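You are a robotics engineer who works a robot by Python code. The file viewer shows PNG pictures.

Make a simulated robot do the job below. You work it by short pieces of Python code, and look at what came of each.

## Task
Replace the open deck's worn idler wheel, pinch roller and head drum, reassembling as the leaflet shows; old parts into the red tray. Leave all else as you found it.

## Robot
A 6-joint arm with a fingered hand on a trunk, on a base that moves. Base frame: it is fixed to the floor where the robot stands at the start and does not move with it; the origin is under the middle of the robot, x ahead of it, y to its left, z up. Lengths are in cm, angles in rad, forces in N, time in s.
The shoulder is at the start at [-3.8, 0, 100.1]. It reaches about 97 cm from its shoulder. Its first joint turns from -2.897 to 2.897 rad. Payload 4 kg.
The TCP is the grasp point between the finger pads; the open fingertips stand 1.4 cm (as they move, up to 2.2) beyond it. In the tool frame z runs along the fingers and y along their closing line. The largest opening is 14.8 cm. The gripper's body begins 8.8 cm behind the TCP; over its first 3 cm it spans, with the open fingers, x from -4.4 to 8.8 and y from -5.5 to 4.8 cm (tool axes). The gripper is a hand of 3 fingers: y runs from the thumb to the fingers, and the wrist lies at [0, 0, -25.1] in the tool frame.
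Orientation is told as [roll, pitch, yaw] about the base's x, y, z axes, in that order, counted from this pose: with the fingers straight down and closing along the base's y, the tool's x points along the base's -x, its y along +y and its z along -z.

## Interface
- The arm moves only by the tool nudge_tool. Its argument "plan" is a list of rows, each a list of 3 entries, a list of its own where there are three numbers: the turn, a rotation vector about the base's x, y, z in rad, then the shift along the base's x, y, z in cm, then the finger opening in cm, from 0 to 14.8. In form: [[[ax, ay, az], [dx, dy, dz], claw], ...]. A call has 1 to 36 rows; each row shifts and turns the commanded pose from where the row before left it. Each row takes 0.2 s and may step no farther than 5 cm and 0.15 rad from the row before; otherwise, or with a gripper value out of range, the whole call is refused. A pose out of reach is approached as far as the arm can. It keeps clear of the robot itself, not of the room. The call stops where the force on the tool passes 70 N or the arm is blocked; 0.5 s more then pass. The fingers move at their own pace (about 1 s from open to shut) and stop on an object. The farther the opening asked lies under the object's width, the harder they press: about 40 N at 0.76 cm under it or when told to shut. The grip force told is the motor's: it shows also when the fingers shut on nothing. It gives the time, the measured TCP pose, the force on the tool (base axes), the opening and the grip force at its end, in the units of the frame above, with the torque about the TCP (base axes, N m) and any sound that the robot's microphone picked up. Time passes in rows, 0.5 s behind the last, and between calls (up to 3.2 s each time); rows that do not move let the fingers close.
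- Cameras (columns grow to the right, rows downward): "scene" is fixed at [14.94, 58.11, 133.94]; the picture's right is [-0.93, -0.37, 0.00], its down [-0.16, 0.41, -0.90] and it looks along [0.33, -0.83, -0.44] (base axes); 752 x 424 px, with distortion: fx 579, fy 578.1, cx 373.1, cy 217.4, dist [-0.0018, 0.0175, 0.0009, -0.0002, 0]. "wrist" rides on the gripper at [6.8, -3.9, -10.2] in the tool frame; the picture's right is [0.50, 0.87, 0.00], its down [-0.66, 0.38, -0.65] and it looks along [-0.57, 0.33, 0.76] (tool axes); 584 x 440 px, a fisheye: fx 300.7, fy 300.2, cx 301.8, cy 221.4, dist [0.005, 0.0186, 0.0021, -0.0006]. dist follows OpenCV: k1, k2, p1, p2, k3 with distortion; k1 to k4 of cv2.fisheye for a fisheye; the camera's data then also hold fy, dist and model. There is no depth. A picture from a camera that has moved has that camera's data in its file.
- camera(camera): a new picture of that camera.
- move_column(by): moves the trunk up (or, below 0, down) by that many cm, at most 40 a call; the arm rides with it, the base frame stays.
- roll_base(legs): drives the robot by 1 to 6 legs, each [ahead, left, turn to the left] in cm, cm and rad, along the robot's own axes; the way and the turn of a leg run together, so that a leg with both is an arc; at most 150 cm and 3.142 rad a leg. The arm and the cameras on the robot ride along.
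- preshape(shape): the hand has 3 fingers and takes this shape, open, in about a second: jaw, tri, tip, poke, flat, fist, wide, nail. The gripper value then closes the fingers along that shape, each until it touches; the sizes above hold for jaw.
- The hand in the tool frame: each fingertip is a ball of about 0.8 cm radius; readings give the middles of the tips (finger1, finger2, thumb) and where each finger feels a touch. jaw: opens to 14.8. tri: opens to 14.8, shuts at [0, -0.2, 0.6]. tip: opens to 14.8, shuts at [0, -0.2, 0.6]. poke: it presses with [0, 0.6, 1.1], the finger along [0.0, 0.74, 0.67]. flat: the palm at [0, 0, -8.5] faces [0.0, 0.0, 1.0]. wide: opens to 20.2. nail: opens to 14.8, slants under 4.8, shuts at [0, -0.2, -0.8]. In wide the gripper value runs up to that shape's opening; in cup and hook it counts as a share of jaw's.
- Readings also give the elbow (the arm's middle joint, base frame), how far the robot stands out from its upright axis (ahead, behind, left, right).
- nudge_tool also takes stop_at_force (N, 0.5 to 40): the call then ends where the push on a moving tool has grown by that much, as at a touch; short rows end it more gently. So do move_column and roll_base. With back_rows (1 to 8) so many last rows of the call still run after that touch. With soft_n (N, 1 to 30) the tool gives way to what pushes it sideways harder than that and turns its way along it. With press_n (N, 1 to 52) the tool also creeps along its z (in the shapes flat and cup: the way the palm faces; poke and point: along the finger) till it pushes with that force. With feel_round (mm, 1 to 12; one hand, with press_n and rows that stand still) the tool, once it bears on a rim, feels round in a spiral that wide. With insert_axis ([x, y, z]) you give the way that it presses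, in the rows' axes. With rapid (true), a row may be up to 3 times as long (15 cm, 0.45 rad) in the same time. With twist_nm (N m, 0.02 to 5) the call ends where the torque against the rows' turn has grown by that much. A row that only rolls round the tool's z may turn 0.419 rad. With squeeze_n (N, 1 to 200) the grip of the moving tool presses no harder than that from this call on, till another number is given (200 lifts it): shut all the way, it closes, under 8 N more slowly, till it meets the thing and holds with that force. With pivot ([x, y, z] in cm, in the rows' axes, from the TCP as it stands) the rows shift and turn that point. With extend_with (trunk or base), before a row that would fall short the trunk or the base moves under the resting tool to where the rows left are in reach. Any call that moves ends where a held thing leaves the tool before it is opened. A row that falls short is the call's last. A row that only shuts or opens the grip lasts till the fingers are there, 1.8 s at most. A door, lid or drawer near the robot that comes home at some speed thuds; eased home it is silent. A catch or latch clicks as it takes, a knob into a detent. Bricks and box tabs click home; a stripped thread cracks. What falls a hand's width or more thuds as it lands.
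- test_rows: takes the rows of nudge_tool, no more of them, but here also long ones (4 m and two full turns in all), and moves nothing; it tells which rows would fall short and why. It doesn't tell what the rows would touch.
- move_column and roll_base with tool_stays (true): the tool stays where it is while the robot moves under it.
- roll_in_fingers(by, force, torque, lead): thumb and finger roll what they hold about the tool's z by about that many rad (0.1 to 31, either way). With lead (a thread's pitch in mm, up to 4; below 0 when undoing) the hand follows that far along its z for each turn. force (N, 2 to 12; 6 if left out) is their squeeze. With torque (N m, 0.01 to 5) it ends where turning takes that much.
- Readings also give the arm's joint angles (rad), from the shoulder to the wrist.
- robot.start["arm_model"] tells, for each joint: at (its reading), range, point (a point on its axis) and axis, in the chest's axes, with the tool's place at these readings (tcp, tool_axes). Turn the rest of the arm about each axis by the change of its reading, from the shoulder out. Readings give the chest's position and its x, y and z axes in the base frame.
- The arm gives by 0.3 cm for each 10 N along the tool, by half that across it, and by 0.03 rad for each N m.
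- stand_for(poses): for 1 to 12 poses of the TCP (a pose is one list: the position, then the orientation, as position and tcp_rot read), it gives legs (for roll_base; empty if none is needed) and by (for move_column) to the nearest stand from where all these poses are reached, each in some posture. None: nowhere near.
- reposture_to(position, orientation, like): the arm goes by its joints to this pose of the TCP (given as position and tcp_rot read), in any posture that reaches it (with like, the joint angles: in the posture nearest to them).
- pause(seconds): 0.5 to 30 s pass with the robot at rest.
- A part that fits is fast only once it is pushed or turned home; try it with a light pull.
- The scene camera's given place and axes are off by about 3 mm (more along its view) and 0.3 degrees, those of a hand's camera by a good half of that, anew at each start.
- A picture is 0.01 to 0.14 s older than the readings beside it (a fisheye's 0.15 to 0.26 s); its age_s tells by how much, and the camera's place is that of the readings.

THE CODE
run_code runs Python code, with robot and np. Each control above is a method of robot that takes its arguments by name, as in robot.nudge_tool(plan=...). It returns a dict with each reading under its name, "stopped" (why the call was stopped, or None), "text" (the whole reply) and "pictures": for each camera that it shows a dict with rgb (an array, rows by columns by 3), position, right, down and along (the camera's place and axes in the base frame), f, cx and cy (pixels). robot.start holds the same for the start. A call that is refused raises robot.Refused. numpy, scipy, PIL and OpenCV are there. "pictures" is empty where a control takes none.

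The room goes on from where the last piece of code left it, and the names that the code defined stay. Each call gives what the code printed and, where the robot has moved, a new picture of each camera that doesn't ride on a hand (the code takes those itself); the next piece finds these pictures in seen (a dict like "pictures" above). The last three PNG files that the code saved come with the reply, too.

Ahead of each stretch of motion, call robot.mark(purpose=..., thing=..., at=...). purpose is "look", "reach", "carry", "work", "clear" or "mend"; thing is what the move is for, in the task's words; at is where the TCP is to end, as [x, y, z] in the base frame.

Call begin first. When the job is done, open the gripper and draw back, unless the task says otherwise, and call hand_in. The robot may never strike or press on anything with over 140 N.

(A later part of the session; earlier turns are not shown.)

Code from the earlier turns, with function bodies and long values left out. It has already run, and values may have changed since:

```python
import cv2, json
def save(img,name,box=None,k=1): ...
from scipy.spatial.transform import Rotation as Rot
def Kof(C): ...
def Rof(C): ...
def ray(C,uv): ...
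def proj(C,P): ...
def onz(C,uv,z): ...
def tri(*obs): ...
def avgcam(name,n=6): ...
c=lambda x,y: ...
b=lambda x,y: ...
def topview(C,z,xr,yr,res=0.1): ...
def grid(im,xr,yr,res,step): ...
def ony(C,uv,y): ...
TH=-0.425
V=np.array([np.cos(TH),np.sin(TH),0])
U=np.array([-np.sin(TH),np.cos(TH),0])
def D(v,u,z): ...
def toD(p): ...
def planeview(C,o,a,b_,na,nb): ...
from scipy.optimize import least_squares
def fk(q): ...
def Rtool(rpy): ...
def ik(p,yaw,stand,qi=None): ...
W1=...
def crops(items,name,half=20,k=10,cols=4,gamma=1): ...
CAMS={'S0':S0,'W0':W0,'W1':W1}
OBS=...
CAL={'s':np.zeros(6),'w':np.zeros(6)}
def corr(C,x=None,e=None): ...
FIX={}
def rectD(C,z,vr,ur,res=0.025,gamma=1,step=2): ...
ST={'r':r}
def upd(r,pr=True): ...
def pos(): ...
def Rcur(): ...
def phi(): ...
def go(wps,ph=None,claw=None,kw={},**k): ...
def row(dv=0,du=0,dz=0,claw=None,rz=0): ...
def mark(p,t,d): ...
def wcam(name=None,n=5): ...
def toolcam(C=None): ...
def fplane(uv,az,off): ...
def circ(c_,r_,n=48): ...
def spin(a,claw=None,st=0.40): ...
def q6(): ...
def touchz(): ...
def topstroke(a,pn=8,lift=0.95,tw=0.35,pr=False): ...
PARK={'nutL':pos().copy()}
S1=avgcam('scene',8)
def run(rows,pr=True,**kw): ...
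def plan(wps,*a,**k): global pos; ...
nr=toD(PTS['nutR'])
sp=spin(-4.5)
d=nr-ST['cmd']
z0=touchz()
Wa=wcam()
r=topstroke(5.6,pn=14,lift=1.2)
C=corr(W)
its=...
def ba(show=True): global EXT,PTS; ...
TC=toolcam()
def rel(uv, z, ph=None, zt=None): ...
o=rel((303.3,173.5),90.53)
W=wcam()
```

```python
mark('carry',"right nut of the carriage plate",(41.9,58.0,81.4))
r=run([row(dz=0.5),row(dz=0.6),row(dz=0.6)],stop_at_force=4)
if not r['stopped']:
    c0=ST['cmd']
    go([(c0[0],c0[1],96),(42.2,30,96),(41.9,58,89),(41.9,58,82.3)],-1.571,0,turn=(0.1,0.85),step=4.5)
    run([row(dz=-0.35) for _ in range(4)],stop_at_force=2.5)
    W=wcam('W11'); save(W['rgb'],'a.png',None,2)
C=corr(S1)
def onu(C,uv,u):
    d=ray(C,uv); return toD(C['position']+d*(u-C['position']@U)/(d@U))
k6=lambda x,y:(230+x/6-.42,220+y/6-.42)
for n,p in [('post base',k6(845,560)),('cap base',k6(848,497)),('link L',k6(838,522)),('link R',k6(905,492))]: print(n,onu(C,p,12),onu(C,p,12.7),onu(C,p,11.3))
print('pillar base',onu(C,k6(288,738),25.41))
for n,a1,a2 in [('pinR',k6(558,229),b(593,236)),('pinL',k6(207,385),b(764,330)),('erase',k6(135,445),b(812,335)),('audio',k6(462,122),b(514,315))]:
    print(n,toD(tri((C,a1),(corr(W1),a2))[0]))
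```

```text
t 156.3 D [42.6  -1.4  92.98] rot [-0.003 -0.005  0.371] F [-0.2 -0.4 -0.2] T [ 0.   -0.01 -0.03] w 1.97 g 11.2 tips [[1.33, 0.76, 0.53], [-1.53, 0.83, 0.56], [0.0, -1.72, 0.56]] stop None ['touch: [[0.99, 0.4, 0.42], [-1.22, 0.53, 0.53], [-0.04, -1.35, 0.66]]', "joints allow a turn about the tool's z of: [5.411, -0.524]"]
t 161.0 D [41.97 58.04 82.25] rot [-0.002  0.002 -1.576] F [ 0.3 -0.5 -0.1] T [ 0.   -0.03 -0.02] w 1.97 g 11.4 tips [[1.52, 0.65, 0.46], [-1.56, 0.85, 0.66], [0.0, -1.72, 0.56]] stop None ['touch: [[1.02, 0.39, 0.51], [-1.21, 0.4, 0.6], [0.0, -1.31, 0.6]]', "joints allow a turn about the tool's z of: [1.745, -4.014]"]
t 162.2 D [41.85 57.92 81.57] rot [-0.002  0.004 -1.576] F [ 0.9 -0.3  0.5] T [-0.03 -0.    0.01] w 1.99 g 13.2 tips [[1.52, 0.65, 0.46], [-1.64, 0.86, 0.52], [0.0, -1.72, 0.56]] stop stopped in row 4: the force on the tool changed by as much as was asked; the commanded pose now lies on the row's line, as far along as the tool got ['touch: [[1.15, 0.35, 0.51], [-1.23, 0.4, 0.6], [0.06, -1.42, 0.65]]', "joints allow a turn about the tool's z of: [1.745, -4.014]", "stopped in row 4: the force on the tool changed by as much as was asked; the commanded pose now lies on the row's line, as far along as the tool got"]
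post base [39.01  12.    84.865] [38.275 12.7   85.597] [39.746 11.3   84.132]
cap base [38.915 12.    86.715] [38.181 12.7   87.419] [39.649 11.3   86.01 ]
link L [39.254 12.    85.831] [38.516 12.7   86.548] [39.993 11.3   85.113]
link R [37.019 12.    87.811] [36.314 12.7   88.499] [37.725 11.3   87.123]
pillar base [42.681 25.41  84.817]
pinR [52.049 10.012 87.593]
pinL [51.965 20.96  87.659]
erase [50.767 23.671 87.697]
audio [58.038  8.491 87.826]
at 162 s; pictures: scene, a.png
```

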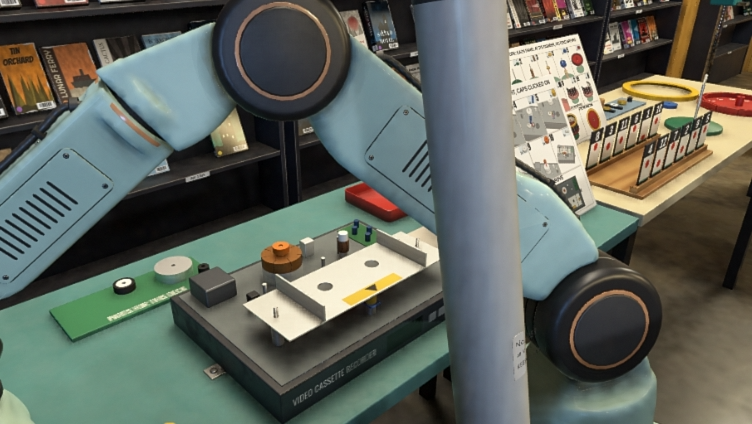

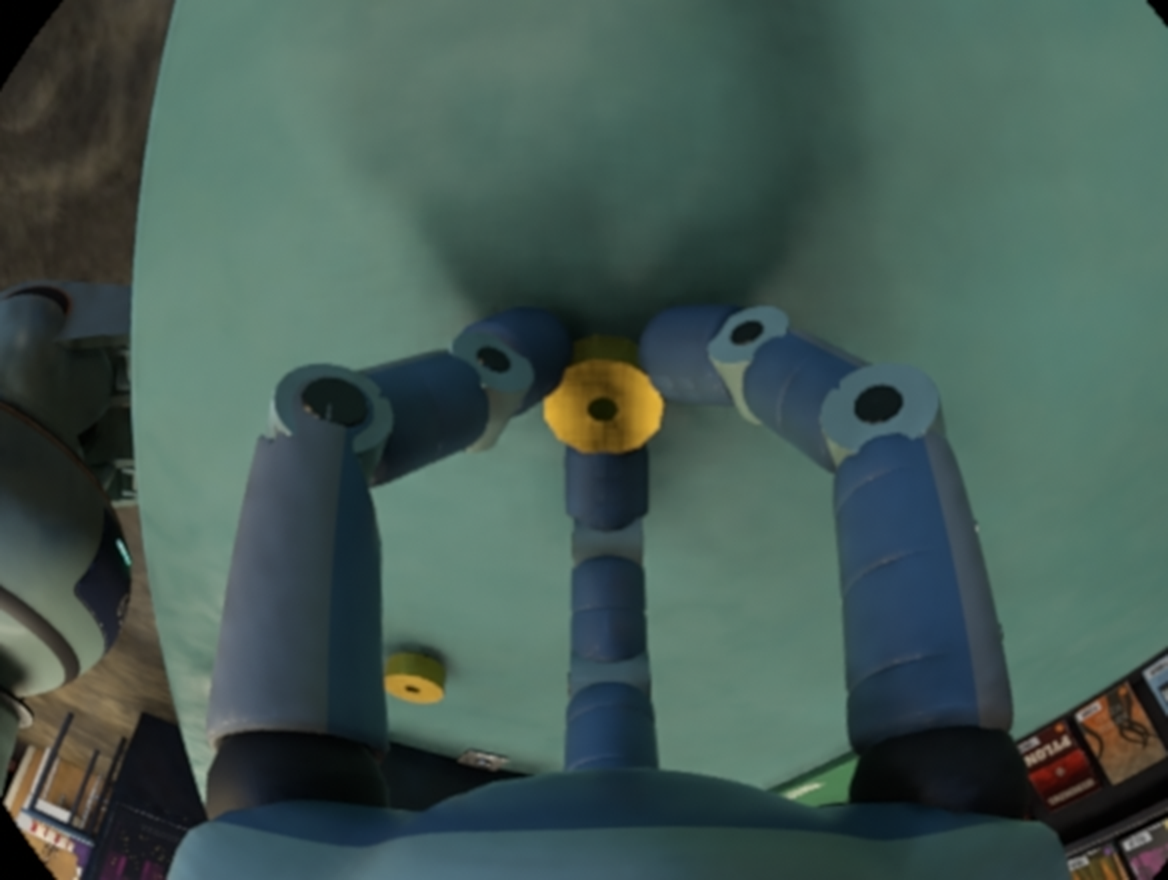

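```python
PARK['nutR']=np.array([41.9,58.0,81.5])
mark('clear',"right nut",(41.9,58,88))
run([row(claw=3.3,dz=0.06),row(claw=3.3,dz=0.06),row(claw=3.3,dz=0.5),row(dz=1.5,claw=4),row(dz=2.2,claw=6),row(dz=1.5,claw=8)],pr=False)
mark('reach',"carriage plate",(44.55,12,89.0))
upd(robot.preshape(shape='wide')); ST['claw']=20.2
go([(42.5,50,95),(44.55,25,97),(44.55,12,96.5),(44.55,12,93)],-1.571,16.8,step=4.5,grip=(0.3,0.9))
W=wcam('W12'); save(W['rgb'],'a.png',None,2)
S=avgcam('scene',6); save(S['rgb'],'b.png',(230,170,440,360),6)
print(ST['r']['joint angles'])
```

```text
t 165.4 D [42.03 58.02 87.31] rot [ 0.     0.004 -1.576] F [-0.5  0.8 -0.4] T [-0.01 -0.03 -0.02] w 17.16 g 0.1 tips [[9.45, 5.56, -1.09], [-9.41, 5.42, -1.06], [0.02, -10.38, -0.82]] stop None []
t 168.8 D [44.5  12.18 93.03] rot [ 0.     0.    -1.574] F [ 0.3 -0.5 -0.3] T [ 0.02 -0.01 -0.01] w 16.25 g 0.0 tips [[7.69, 4.45, 0.23], [-7.61, 4.39, 0.36], [0.01, -8.98, 0.09]] stop None ["joints allow a turn about the tool's z of: [2.793, -2.967]"]
[-0.063, -0.166, 0.0, 2.239, -0.016, 0.873, 0.075]
at 169 s; pictures: scene, a.png, b.png
```

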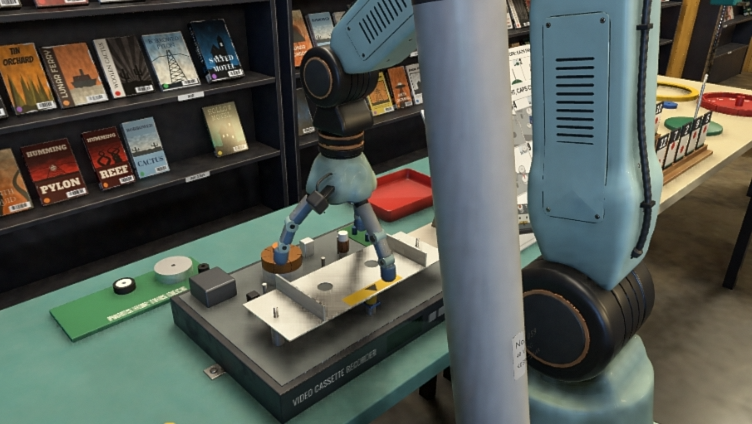

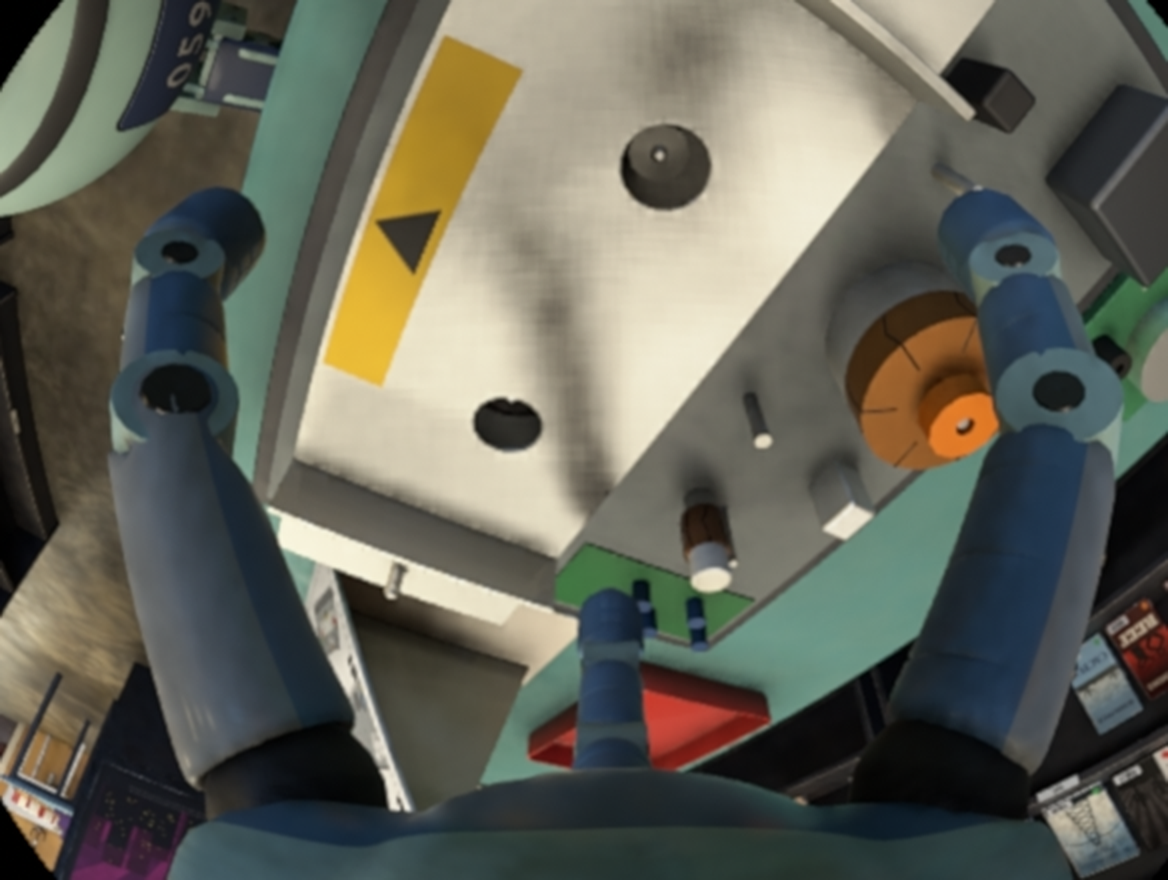

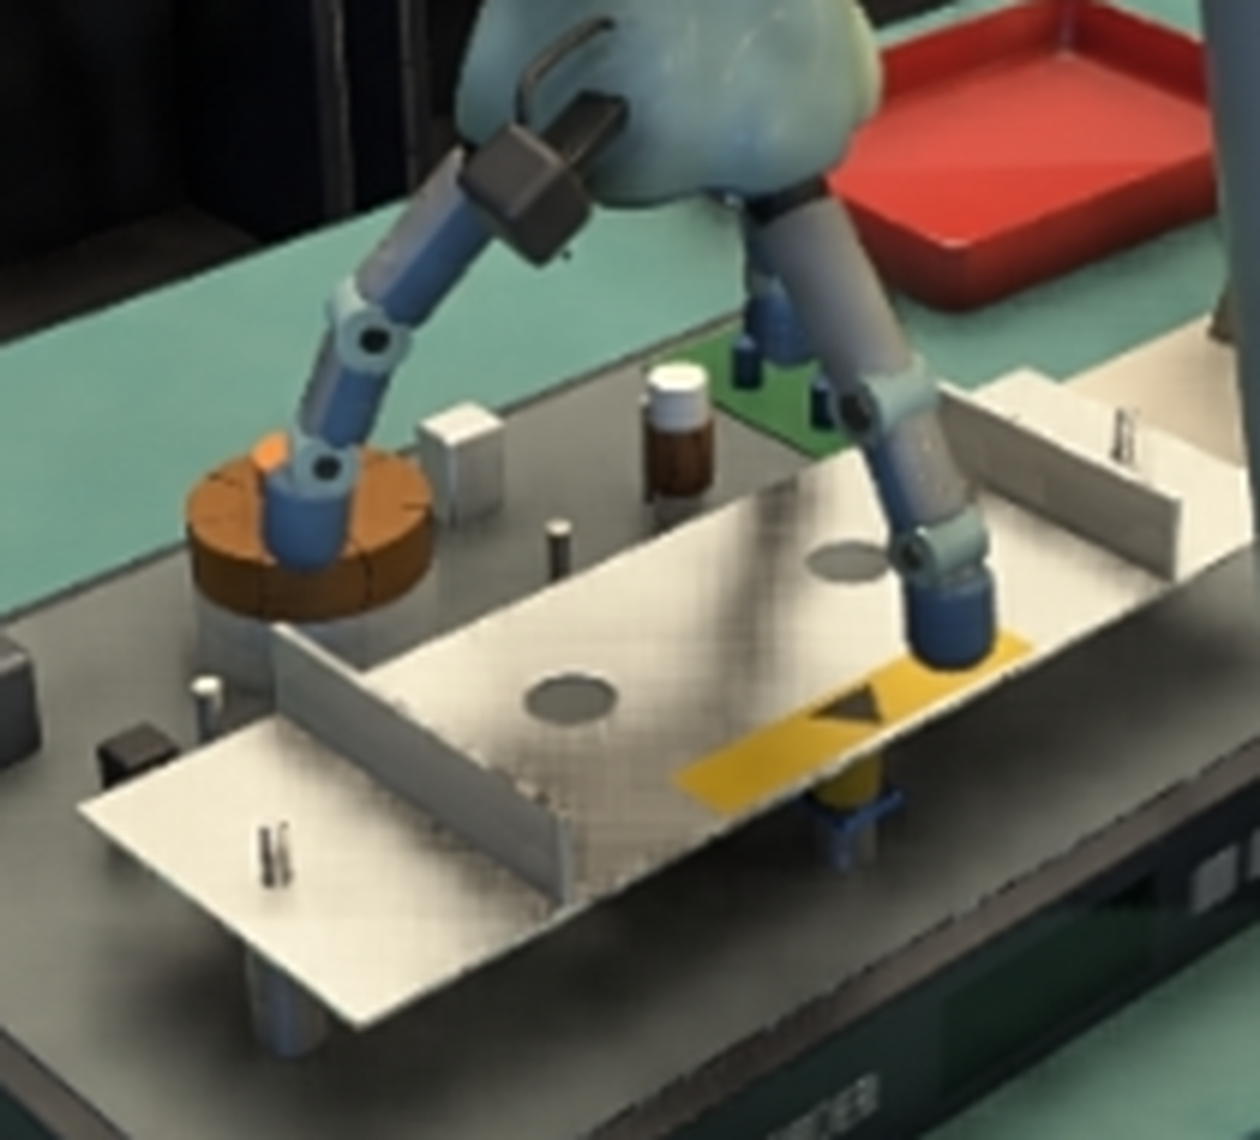

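```python
C=corr(CAMS['W12']); im=rectD(C,89.2,(33,53),(-5,26),res=0.025,step=1)
r=ST['r']; T=np.array(r['position'])+np.array(r['fingertips'])@Rtool(r['tcp_rot']).T
for t in T:
    t=toD(t); print(t); cv2.circle(im,(int((26-t[1])/.025),int((53-t[0])/.025)),32,(0,255,255),1)
save(im,'a.png')
crops([(C,proj(C,PTS[k])[0],k,proj(C,PTS[k])) for k in ('holeL','holeR','knob','wcap','nutR')],'b.png',half=26,k=8,cols=3)
```

```text
[48.971 19.856 92.8  ]
[48.862  4.556 92.67 ]
[35.516 12.219 92.94 ]
at 169 s; pictures: a.png, b.png
```

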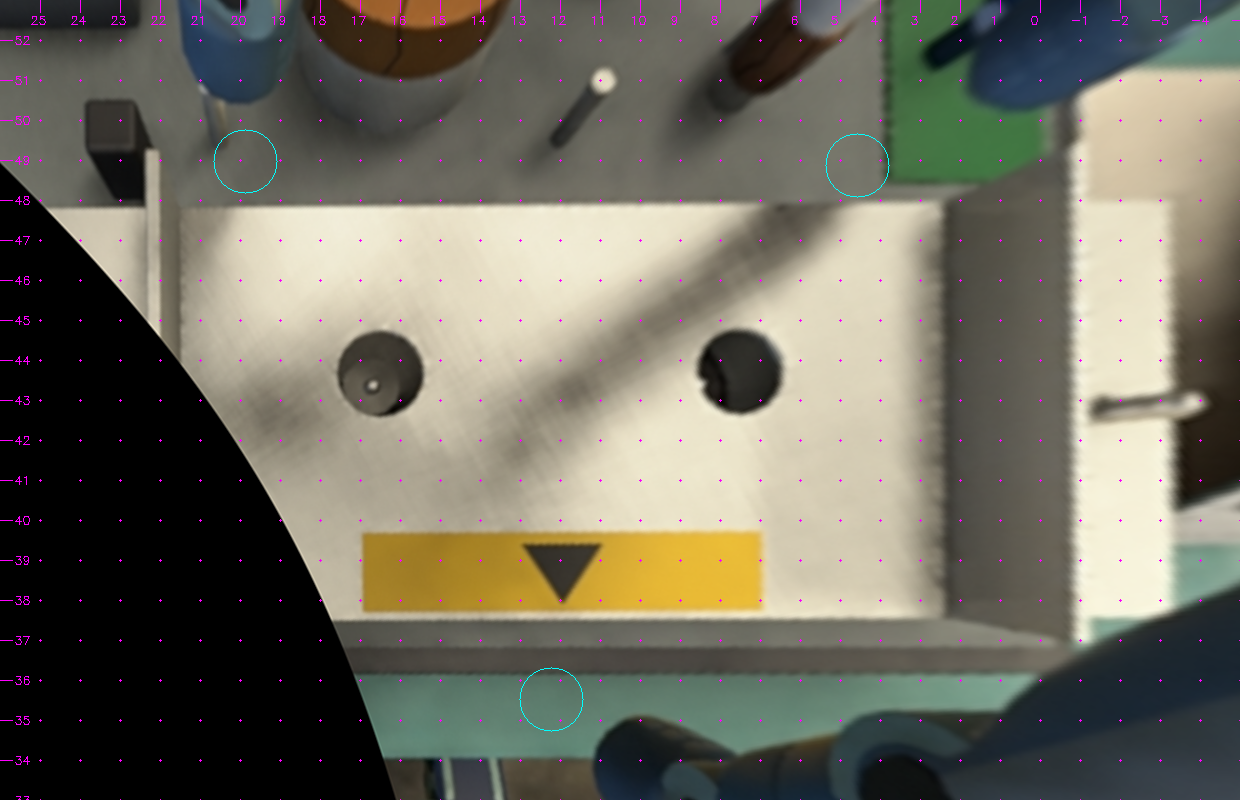

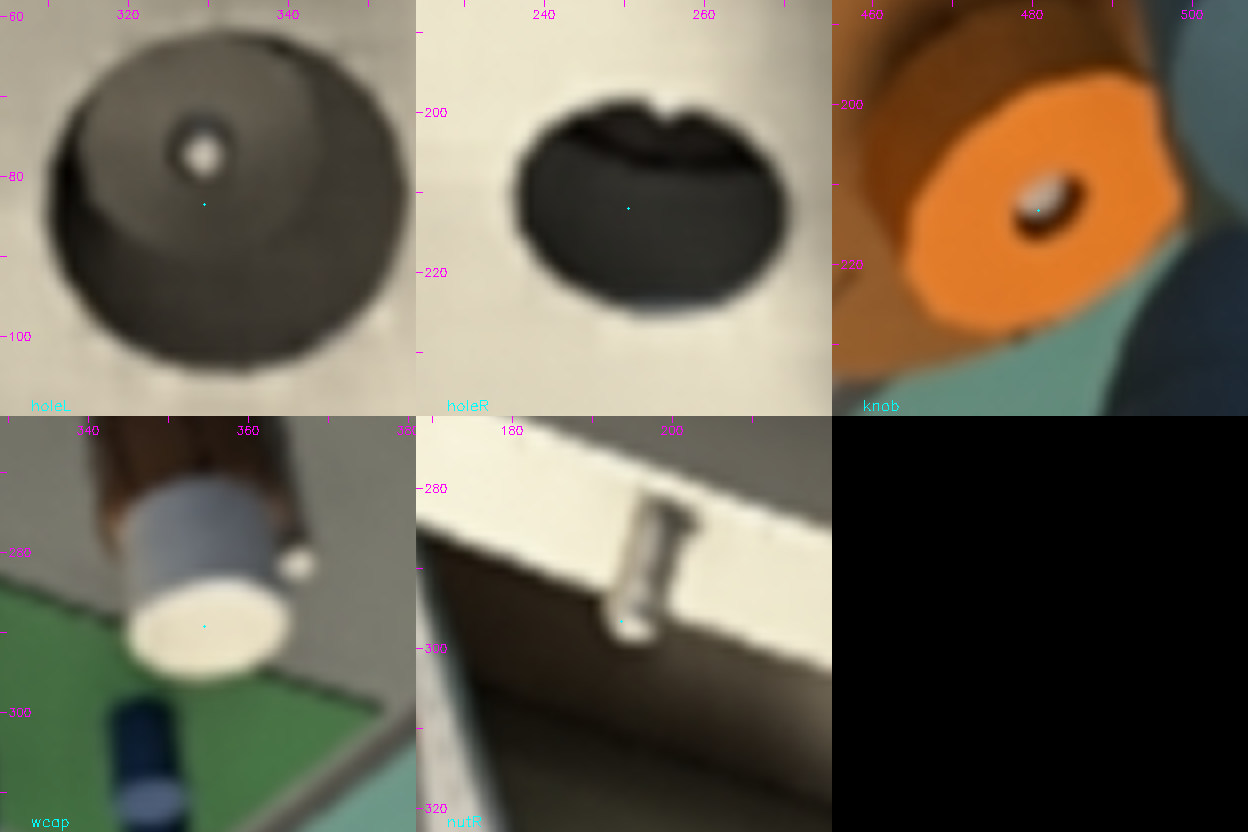

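```python
OBS['W12']=dict(knob=(482,212.6),wcap=(355,289.6),nutR=(194.6,297.2))
run([row(0.12,-0.07,-0.8,claw=17.6),row(0.12,-0.07,-1.2,claw=17.6),row(0,0,-1.1,claw=17.6),row(0,0,-0.55,claw=17.6)],stop_at_force=5)
if not ST['r']['stopped']:
    run([row(claw=12),row(claw=12)],squeeze_n=10)
    run([row(),row()])
print(touchz())
W=wcam('W13'); save(W['rgb'],'a.png',None,2)
S=avgcam('scene',6); save(S['rgb'],'b.png',(230,170,440,360),6)
```

```text
t 170.6 D [44.75 11.96 89.3 ] rot [-0.002  0.    -1.576] F [ 0.4 -0.1 -0.2] T [ 0.02 -0.02  0.  ] w 17.4 g 0.1 tips [[8.42, 4.83, -0.27], [-8.28, 4.73, -0.28], [-0.03, -9.58, -0.37]] stop None ["joints allow a turn about the tool's z of: [2.967, -2.967]"]
t 172.4 D [44.9  11.85 89.38] rot [-0.002  0.    -1.574] F [ 2.5 -0.1  0.1] T [0.01 0.04 0.05] w 12.25 g 10.1 tips [[4.88, 3.4, 0.83], [-4.84, 3.41, 0.75], [0.07, -8.09, 0.61]] stop None ['mean force: [0.7, -0.59, 0.15]', 'touch: [[5.19, 2.95, -0.04], [-5.04, 2.93, -0.02], [-0.04, -7.49, 0.5]]', "joints allow a turn about the tool's z of: [2.967, -2.967]"]
t 173.1 D [44.9  11.85 89.38] rot [-0.002  0.    -1.574] F [ 3.1 -0.3 -0.1] T [0.02 0.04 0.05] w 12.18 g 8.9 tips [[4.88, 3.4, 0.83], [-4.84, 3.41, 0.75], [0.07, -8.09, 0.61]] stop None ['mean force: [2.24, -1.18, 0.27]', 'touch: [[5.16, 2.86, -0.16], [-5.0, 2.95, -0.08], [-0.04, -7.48, 0.4]]', "joints allow a turn about the tool's z of: [2.967, -2.967]"]
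[89.53 89.45 88.99]
at 173 s; pictures: scene, a.png, b.png
```

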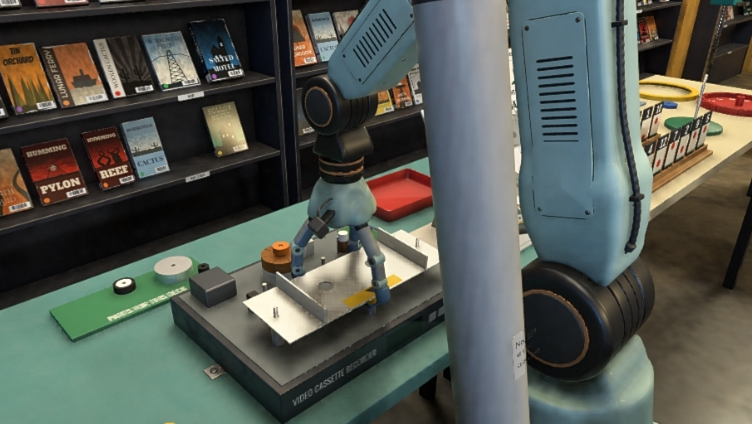

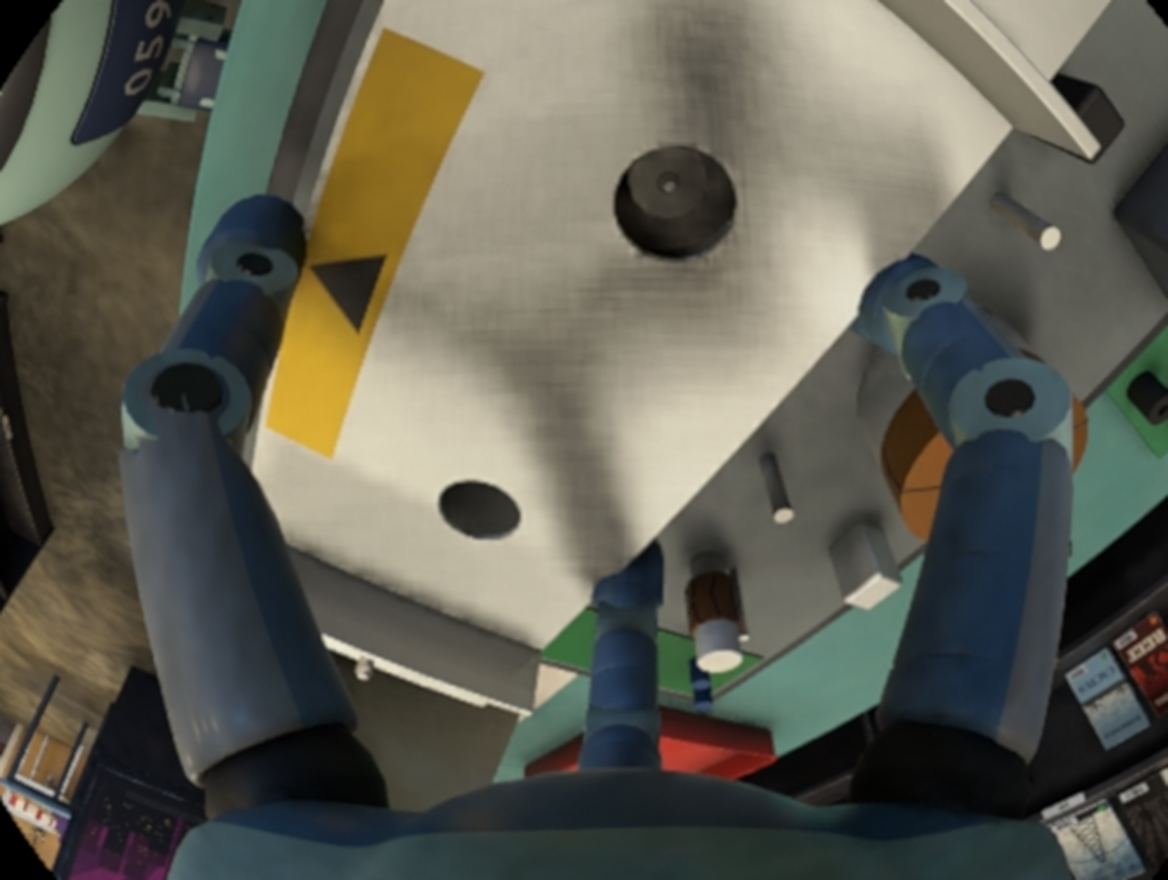

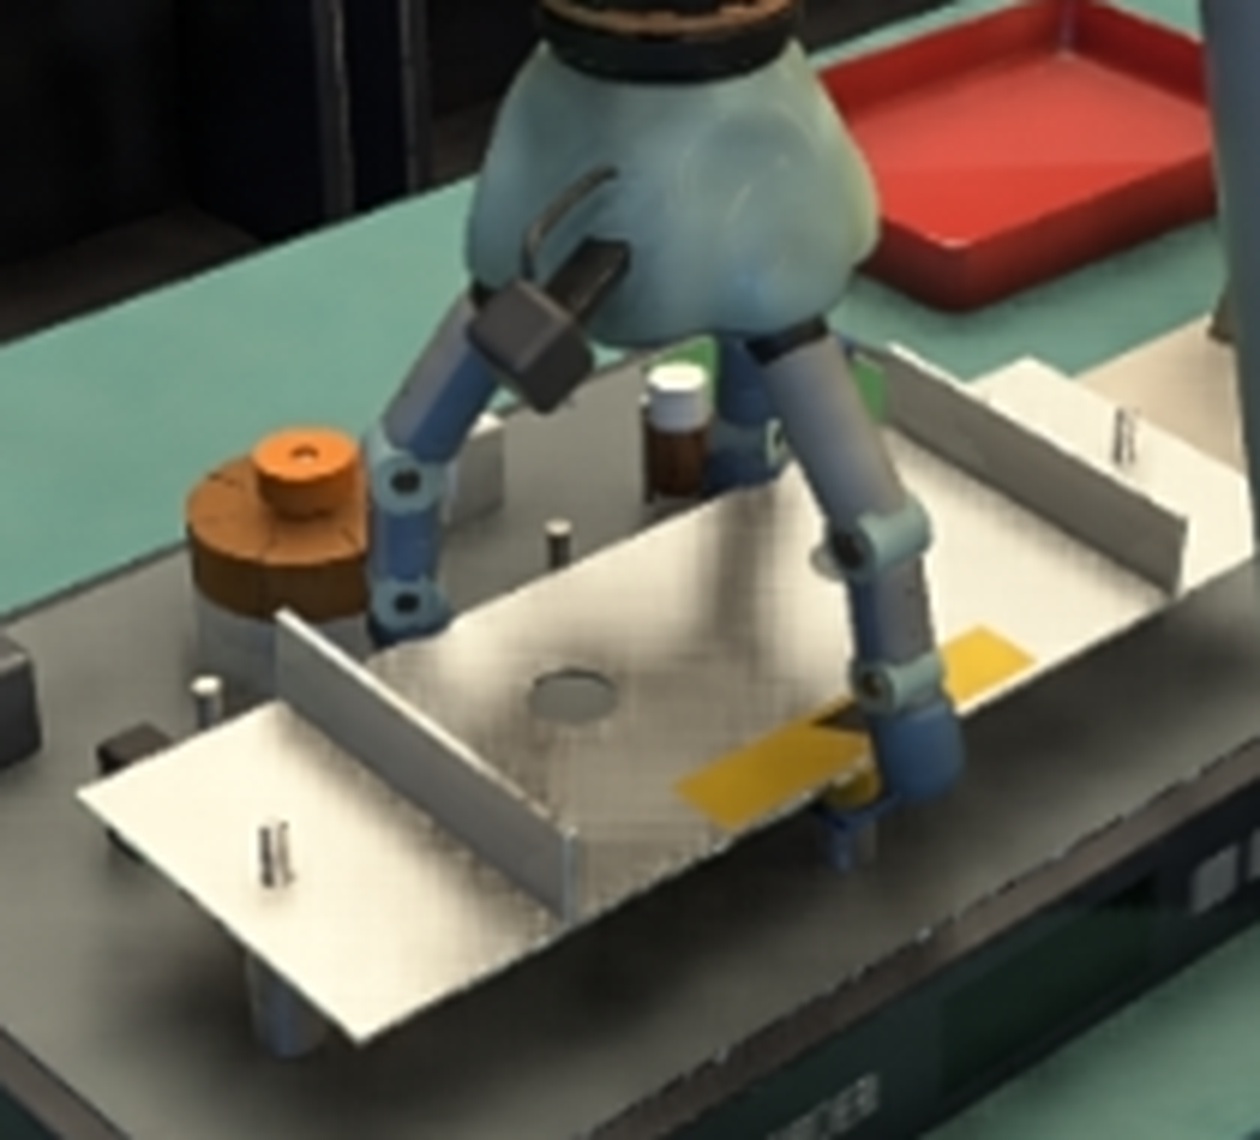

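```python
mark('carry',"carriage plate",(44.1,50,81.7))
r=run([row(0.03,0,0.3),row(0.03,0,0.4),row(dz=0.5),row(dz=0.5),row(dz=0.5),row(dz=0.5),row(),row(),row()],stop_at_force=6)
print(touchz())
W=wcam('W14'); save(W['rgb'],'a.png',None,2)
S=avgcam('scene',6); save(S['rgb'],'b.png',(230,170,440,360),6)
```

```text
t 174.5 D [44.94 11.96 90.69] rot [-0.002  0.    -1.574] F [-0.8 -0.6 -0.5] T [-0.03  0.04 -0.01] w 11.93 g 0.1 tips [[6.62, 3.7, 0.37], [-6.58, 3.69, 0.38], [-0.02, -6.89, 0.7]] stop stopped in row 5: the held thing left the tool; the commanded pose is now the measured one ["joints allow a turn about the tool's z of: [2.967, -2.967]", 'stopped in row 5: the held thing left the tool; the commanded pose is now the measured one']
None
at 175 s; pictures: scene, a.png, b.png
```

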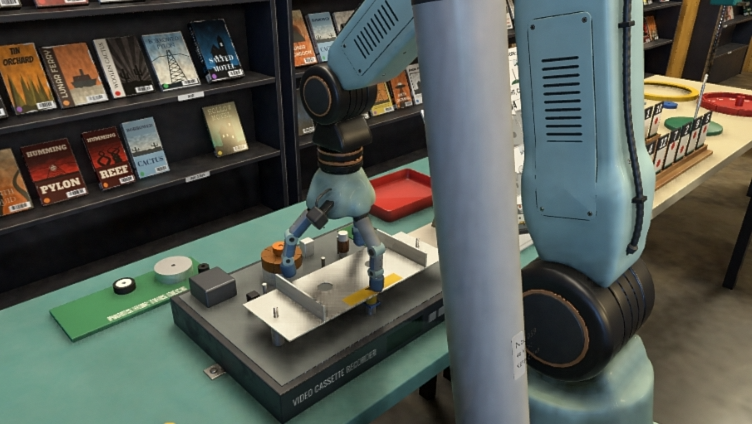

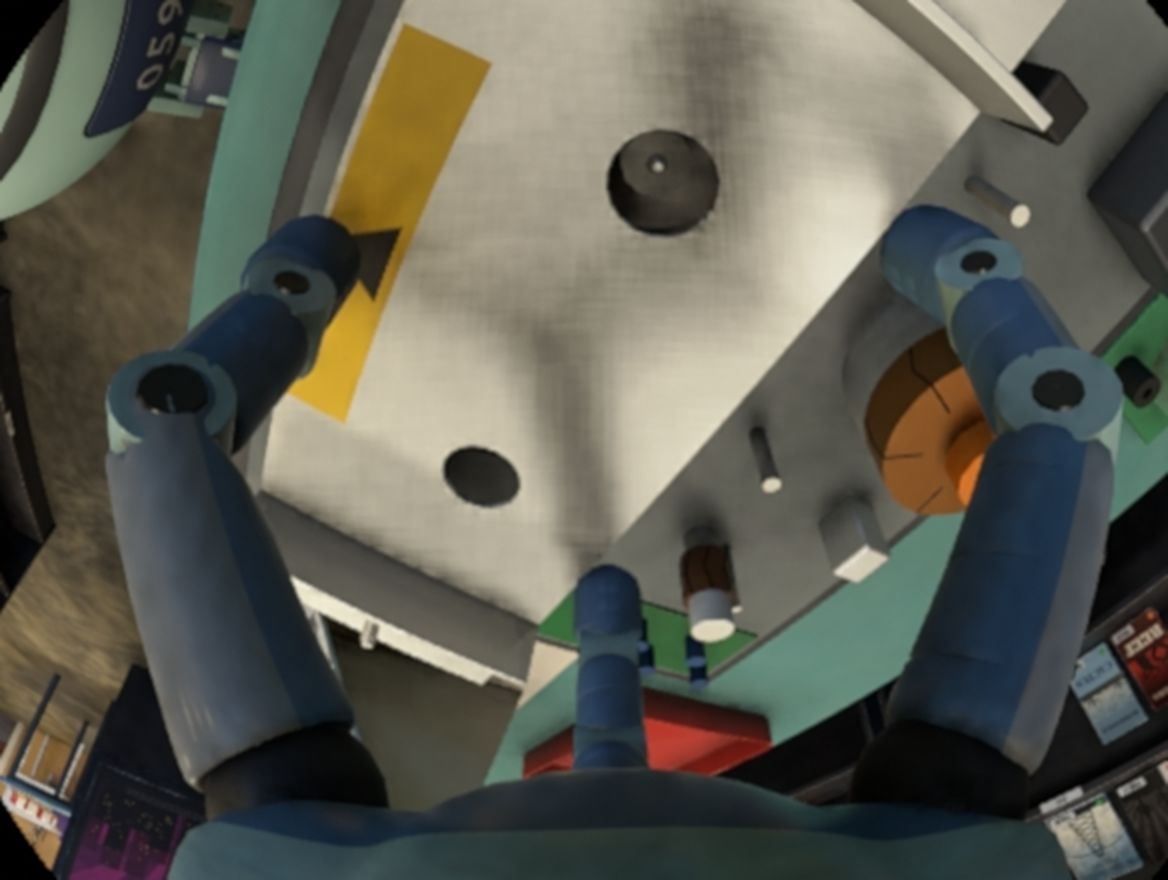

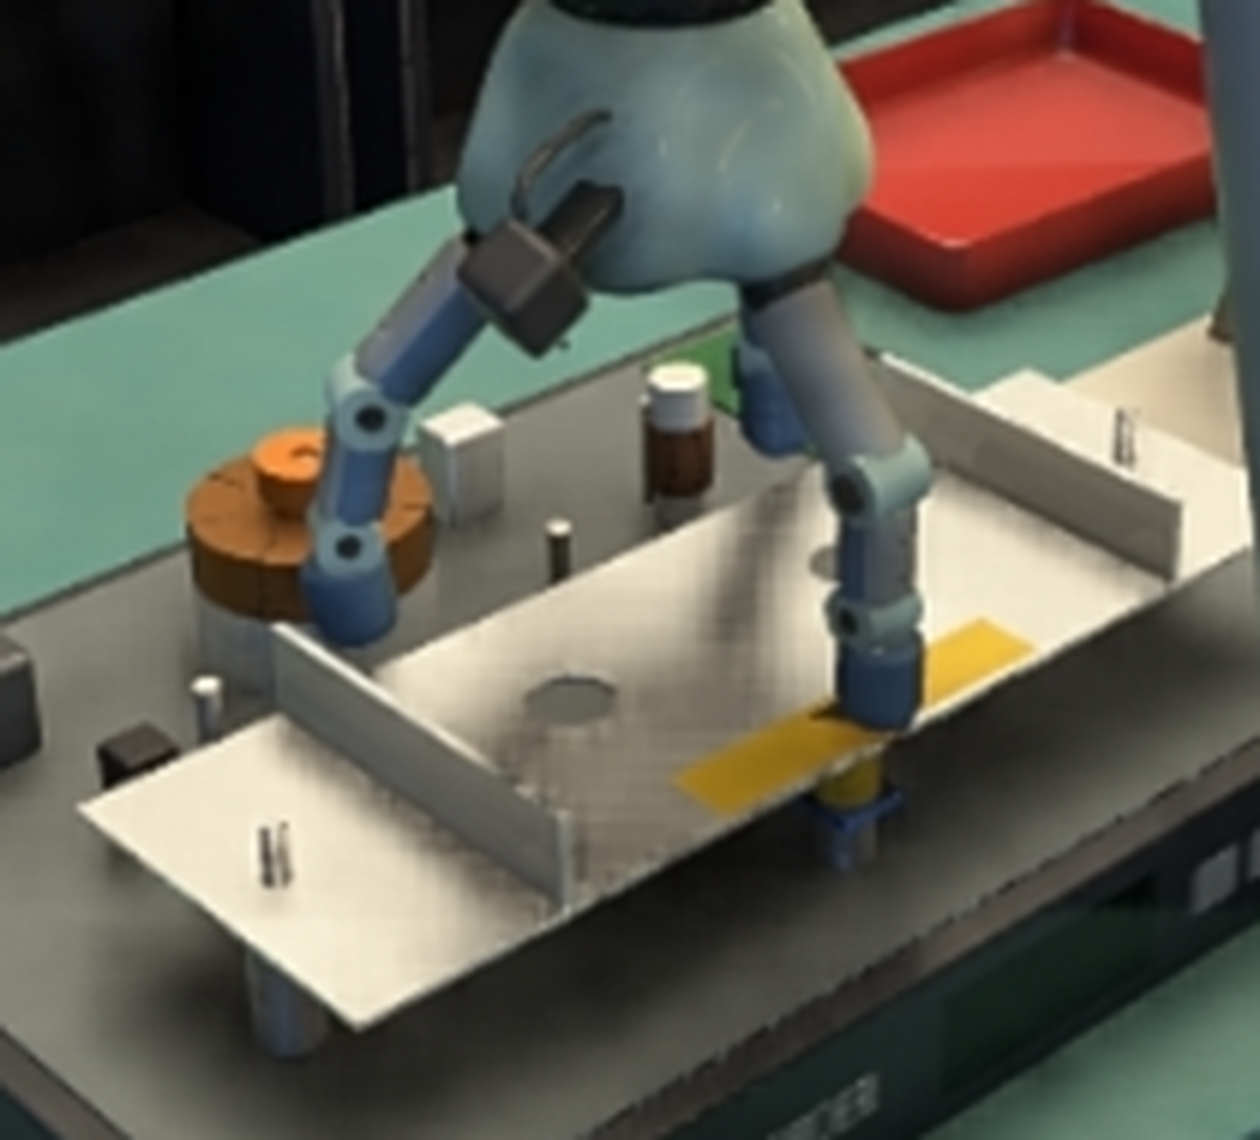

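```python
ST['R']=Rot.from_euler('xyz',[-0.001,0,-1.574+TH]); ST['cmd']=np.array([44.88,11.95,90.69]); ST['claw']=12
_run=run
def run(rows,pr=True,**kw):
    r=_run(rows,pr,**kw)
    tot=Rot.identity()
    for x in rows: tot=Rot.from_rotvec(x[0])*tot
    Rn=tot*ST['R']; m=Rot.from_euler('xyz',r['tcp_rot'])
    if r['stopped'] and sum(np.linalg.norm(x[0]) for x in rows)>0.01 or 'soft_n' in kw: Rn=m
    elif np.linalg.norm(r['ft_torque'])<0.15: Rn=Rot.from_rotvec(0.25*(m*Rn.inv()).as_rotvec())*Rn
    ST['R']=Rn; return r
def RD(ph,tv=0,tu=0): return Rot.from_rotvec(V*tv+U*tu)*Rot.from_euler('z',ph+TH)
def plan(wps,ph=None,claw=None,claw0=None,step=3.5,wstep=0.13,rc=2.5,turn=(0,1),grip=(0,1),tv=0,tu=0,nmin=2):
    pts=[ST['cmd'].copy()]+[np.array(w,float) for w in wps]
    path=[pts[0]]
    for i in range(1,len(pts)-1):
        a,b_,c_=pts[i-1],pts[i],pts[i+1]
        la,lc=np.linalg.norm(a-b_),np.linalg.norm(c_-b_)
        p0=b_+(a-b_)/la*min(rc,la*0.45);p1=b_+(c_-b_)/lc*min(rc,lc*0.45)
        for t in np.linspace(0,1,12): path.append((1-t)**2*p0+2*t*(1-t)*b_+t*t*p1)
    path.append(pts[-1]); path=np.array(path)
    s=np.r_[0,np.cumsum(np.linalg.norm(np.diff(path,axis=0),axis=1)+1e-9)];L=s[-1]
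    rv=np.zeros(3) if ph is None else (RD(ph,tv,tu)*ST['R'].inv()).as_rotvec()
    if claw is None: claw=ST['claw']
    if claw0 is None: claw0=ST['claw']
    n=max(nmin,int(np.ceil(L/step)))
    while True:
        v=np.minimum(1,np.minimum(np.arange(1,n+1),np.arange(n,0,-1))/2.6); e=np.r_[0,np.cumsum(v)]/v.sum()
        ft=np.clip((e-turn[0])/(turn[1]-turn[0]),0,1)
        if np.diff(e).max()*L<=step and np.diff(ft).max()*np.linalg.norm(rv)<=wstep: break
        n+=1
    Pp=np.c_[[np.interp(e*L,s,path[:,k]) for k in range(3)]].T
    fg=np.clip((e-grip[0])/(grip[1]-grip[0]),0,1)
    return [[[float(x) for x in rv*(ft[i+1]-ft[i])],[float(x) for x in D(*(Pp[i+1]-Pp[i]))],float(claw0+(claw-claw0)*fg[i+1])] for i in range(n)]
def tipsD():
    r=ST['r']; return np.array([toD(t) for t in np.array(r['position'])+np.array(r['fingertips'])@Rtool(r['tcp_rot']).T]).round(2)
mark('mend',"carriage plate",(42.65,15.6,89.8))
go([(44.8,12,94.3),(42.65,15.6,94.5),(42.65,15.6,93.3)],-3.1416,14.0,tv=0.15,turn=(0.25,0.95),grip=(0,0.3),rc=1.2,wstep=0.145)
print(tipsD(),ST['r']['joint angles'])
W=wcam('W15'); save(W['rgb'],'a.png',None,2)
im=rectD(corr(W),89.2,(33,53),(-3,30),res=0.025,step=1)
for t in tipsD(): cv2.circle(im,(int((30-t[1])/.025),int((53-t[0])/.025)),32,(0,255,255),1)
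save(im,'b.png')
```

```text
t 178.7 D [42.71 15.4  93.24] rot [-0.151  0.001  3.142] F [ 0.1  0.4 -0.6] T [-0.    0.01 -0.01] w 13.81 g 0.1 tips [[6.8, 3.91, 0.61], [-6.74, 3.91, 0.62], [0.03, -7.79, 0.56]] stop None ["joints allow a turn about the tool's z of: [1.396, -4.538]"]
[[49.51 11.63 92.06]
 [35.97 11.63 92.03]
 [42.74 23.19 93.86]] [-0.056, -0.213, 0.0, 2.293, 0.182, 0.864, 1.506]
at 179 s; pictures: scene, a.png, b.png
```

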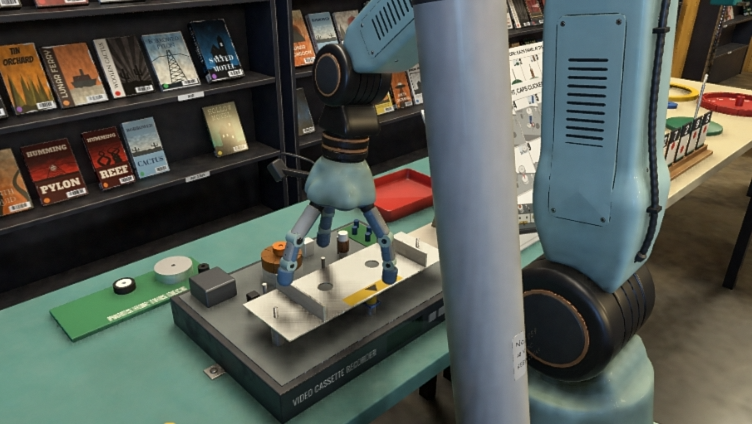

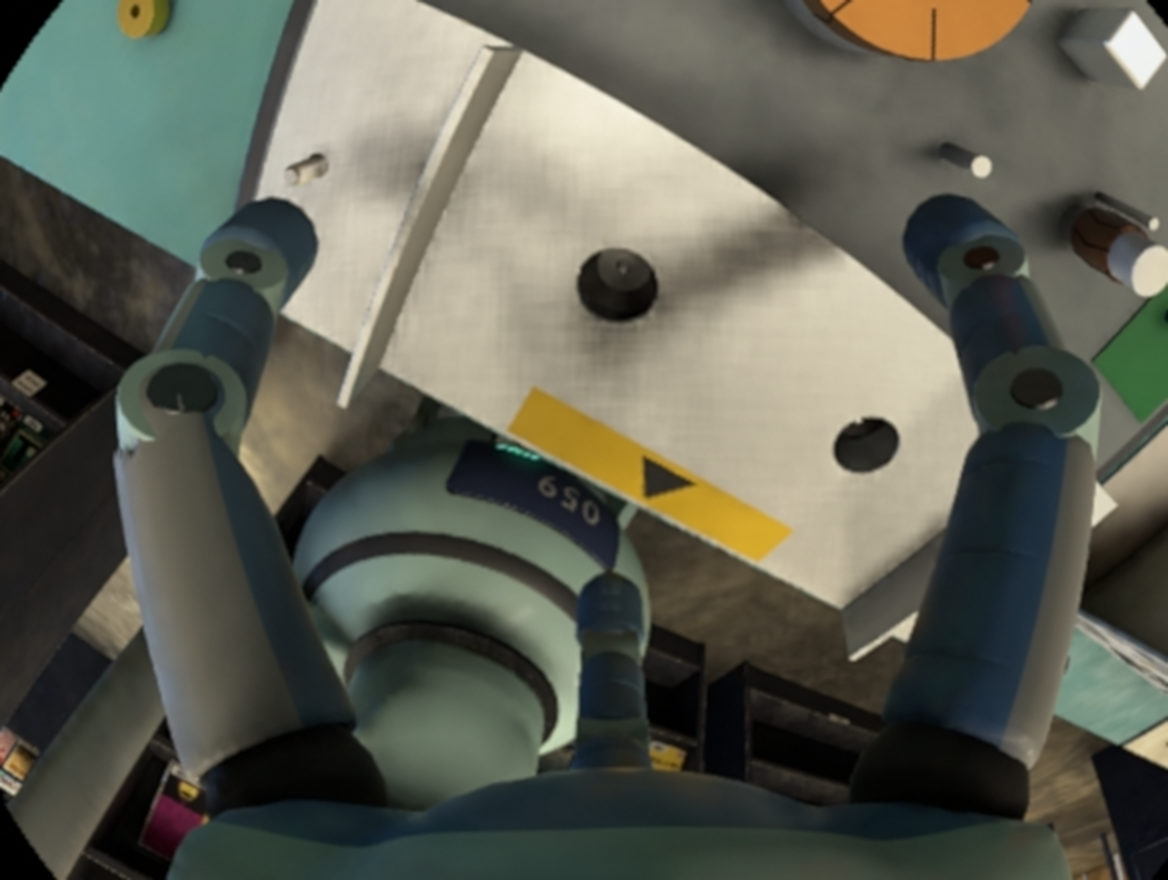

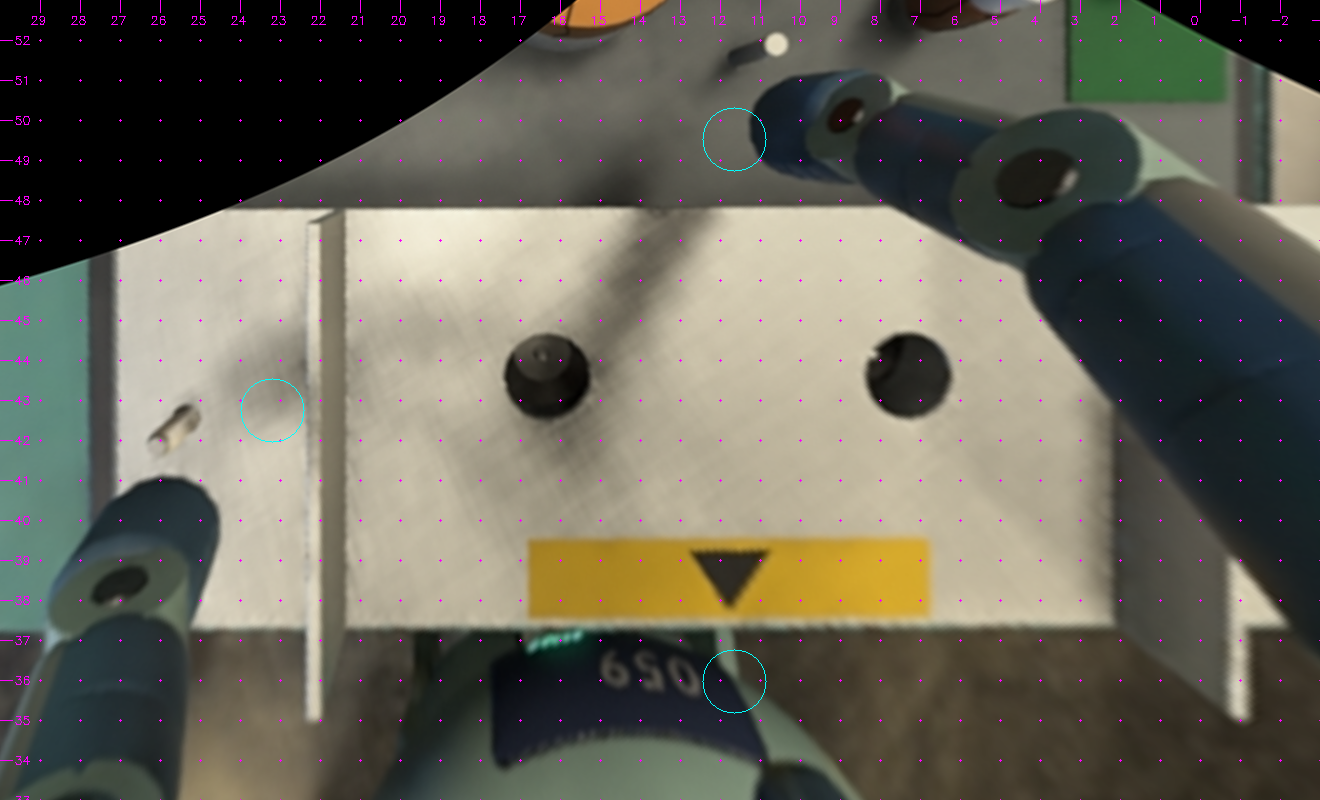

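```python
run([row(-0.06,0,-0.8),row(-0.05,0,-1.2),row(0,0,-1.0),row(0,0,-0.45)],stop_at_force=5)
print(tipsD())
if not ST['r']['stopped']:
    run([row(claw=0),row(claw=0)],squeeze_n=16)
    run([row(),row(),row()])
print(tipsD(),touchz())
W=wcam('W16'); save(W['rgb'],'a.png',None,2)
S=avgcam('scene',6); save(S['rgb'],'b.png',(230,170,440,360),6)
```

```text
t 180.5 D [42.55 15.48 89.79] rot [-0.151  0.001  3.142] F [-0.6  0.1 -0.8] T [0.03 0.   0.02] w 13.81 g 0.1 tips [[6.8, 3.91, 0.61], [-6.74, 3.91, 0.62], [0.03, -7.79, 0.56]] stop None ["joints allow a turn about the tool's z of: [1.396, -4.363]"]
[[49.35 11.71 88.61]
 [35.81 11.71 88.58]
 [42.58 23.27 90.41]]
t 182.3 D [42.61 15.77 89.77] rot [-0.153  0.002  3.142] F [-0.2  7.2  0.5] T [ 0.18 -0.02  0.01] w 11.43 g 16.2 tips [[5.68, 2.91, 0.68], [-5.43, 2.7, 0.6], [0.08, -6.49, 0.69]] stop None ['mean force: [0.69, 1.52, -0.22]', 'touch: [[5.23, 2.97, 0.39], [-5.13, 2.85, 0.22], [-0.03, -5.99, -0.75]]', "joints allow a turn about the tool's z of: [1.396, -4.363]"]
t 183.0 D [42.61 15.79 89.77] rot [-0.155  0.002  3.142] F [-0.1  8.4  0.1] T [ 0.17 -0.03 -0.03] w 11.43 g 16.0 tips [[5.74, 2.98, 0.74], [-5.5, 2.91, 0.58], [0.07, -6.46, 0.69]] stop None ['mean force: [3.31, 6.8, 0.1]', 'touch: [[5.26, 3.01, 0.46], [-5.13, 2.9, 0.21], [0.03, -6.0, -0.76]]', "joints allow a turn about the tool's z of: [1.396, -4.363]"]
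[[48.35 12.97 88.59]
 [37.11 13.01 88.74]
 [42.68 22.28 90.09]] [88.86 89.1  91.45]
at 183 s; pictures: scene, a.png, b.png
```

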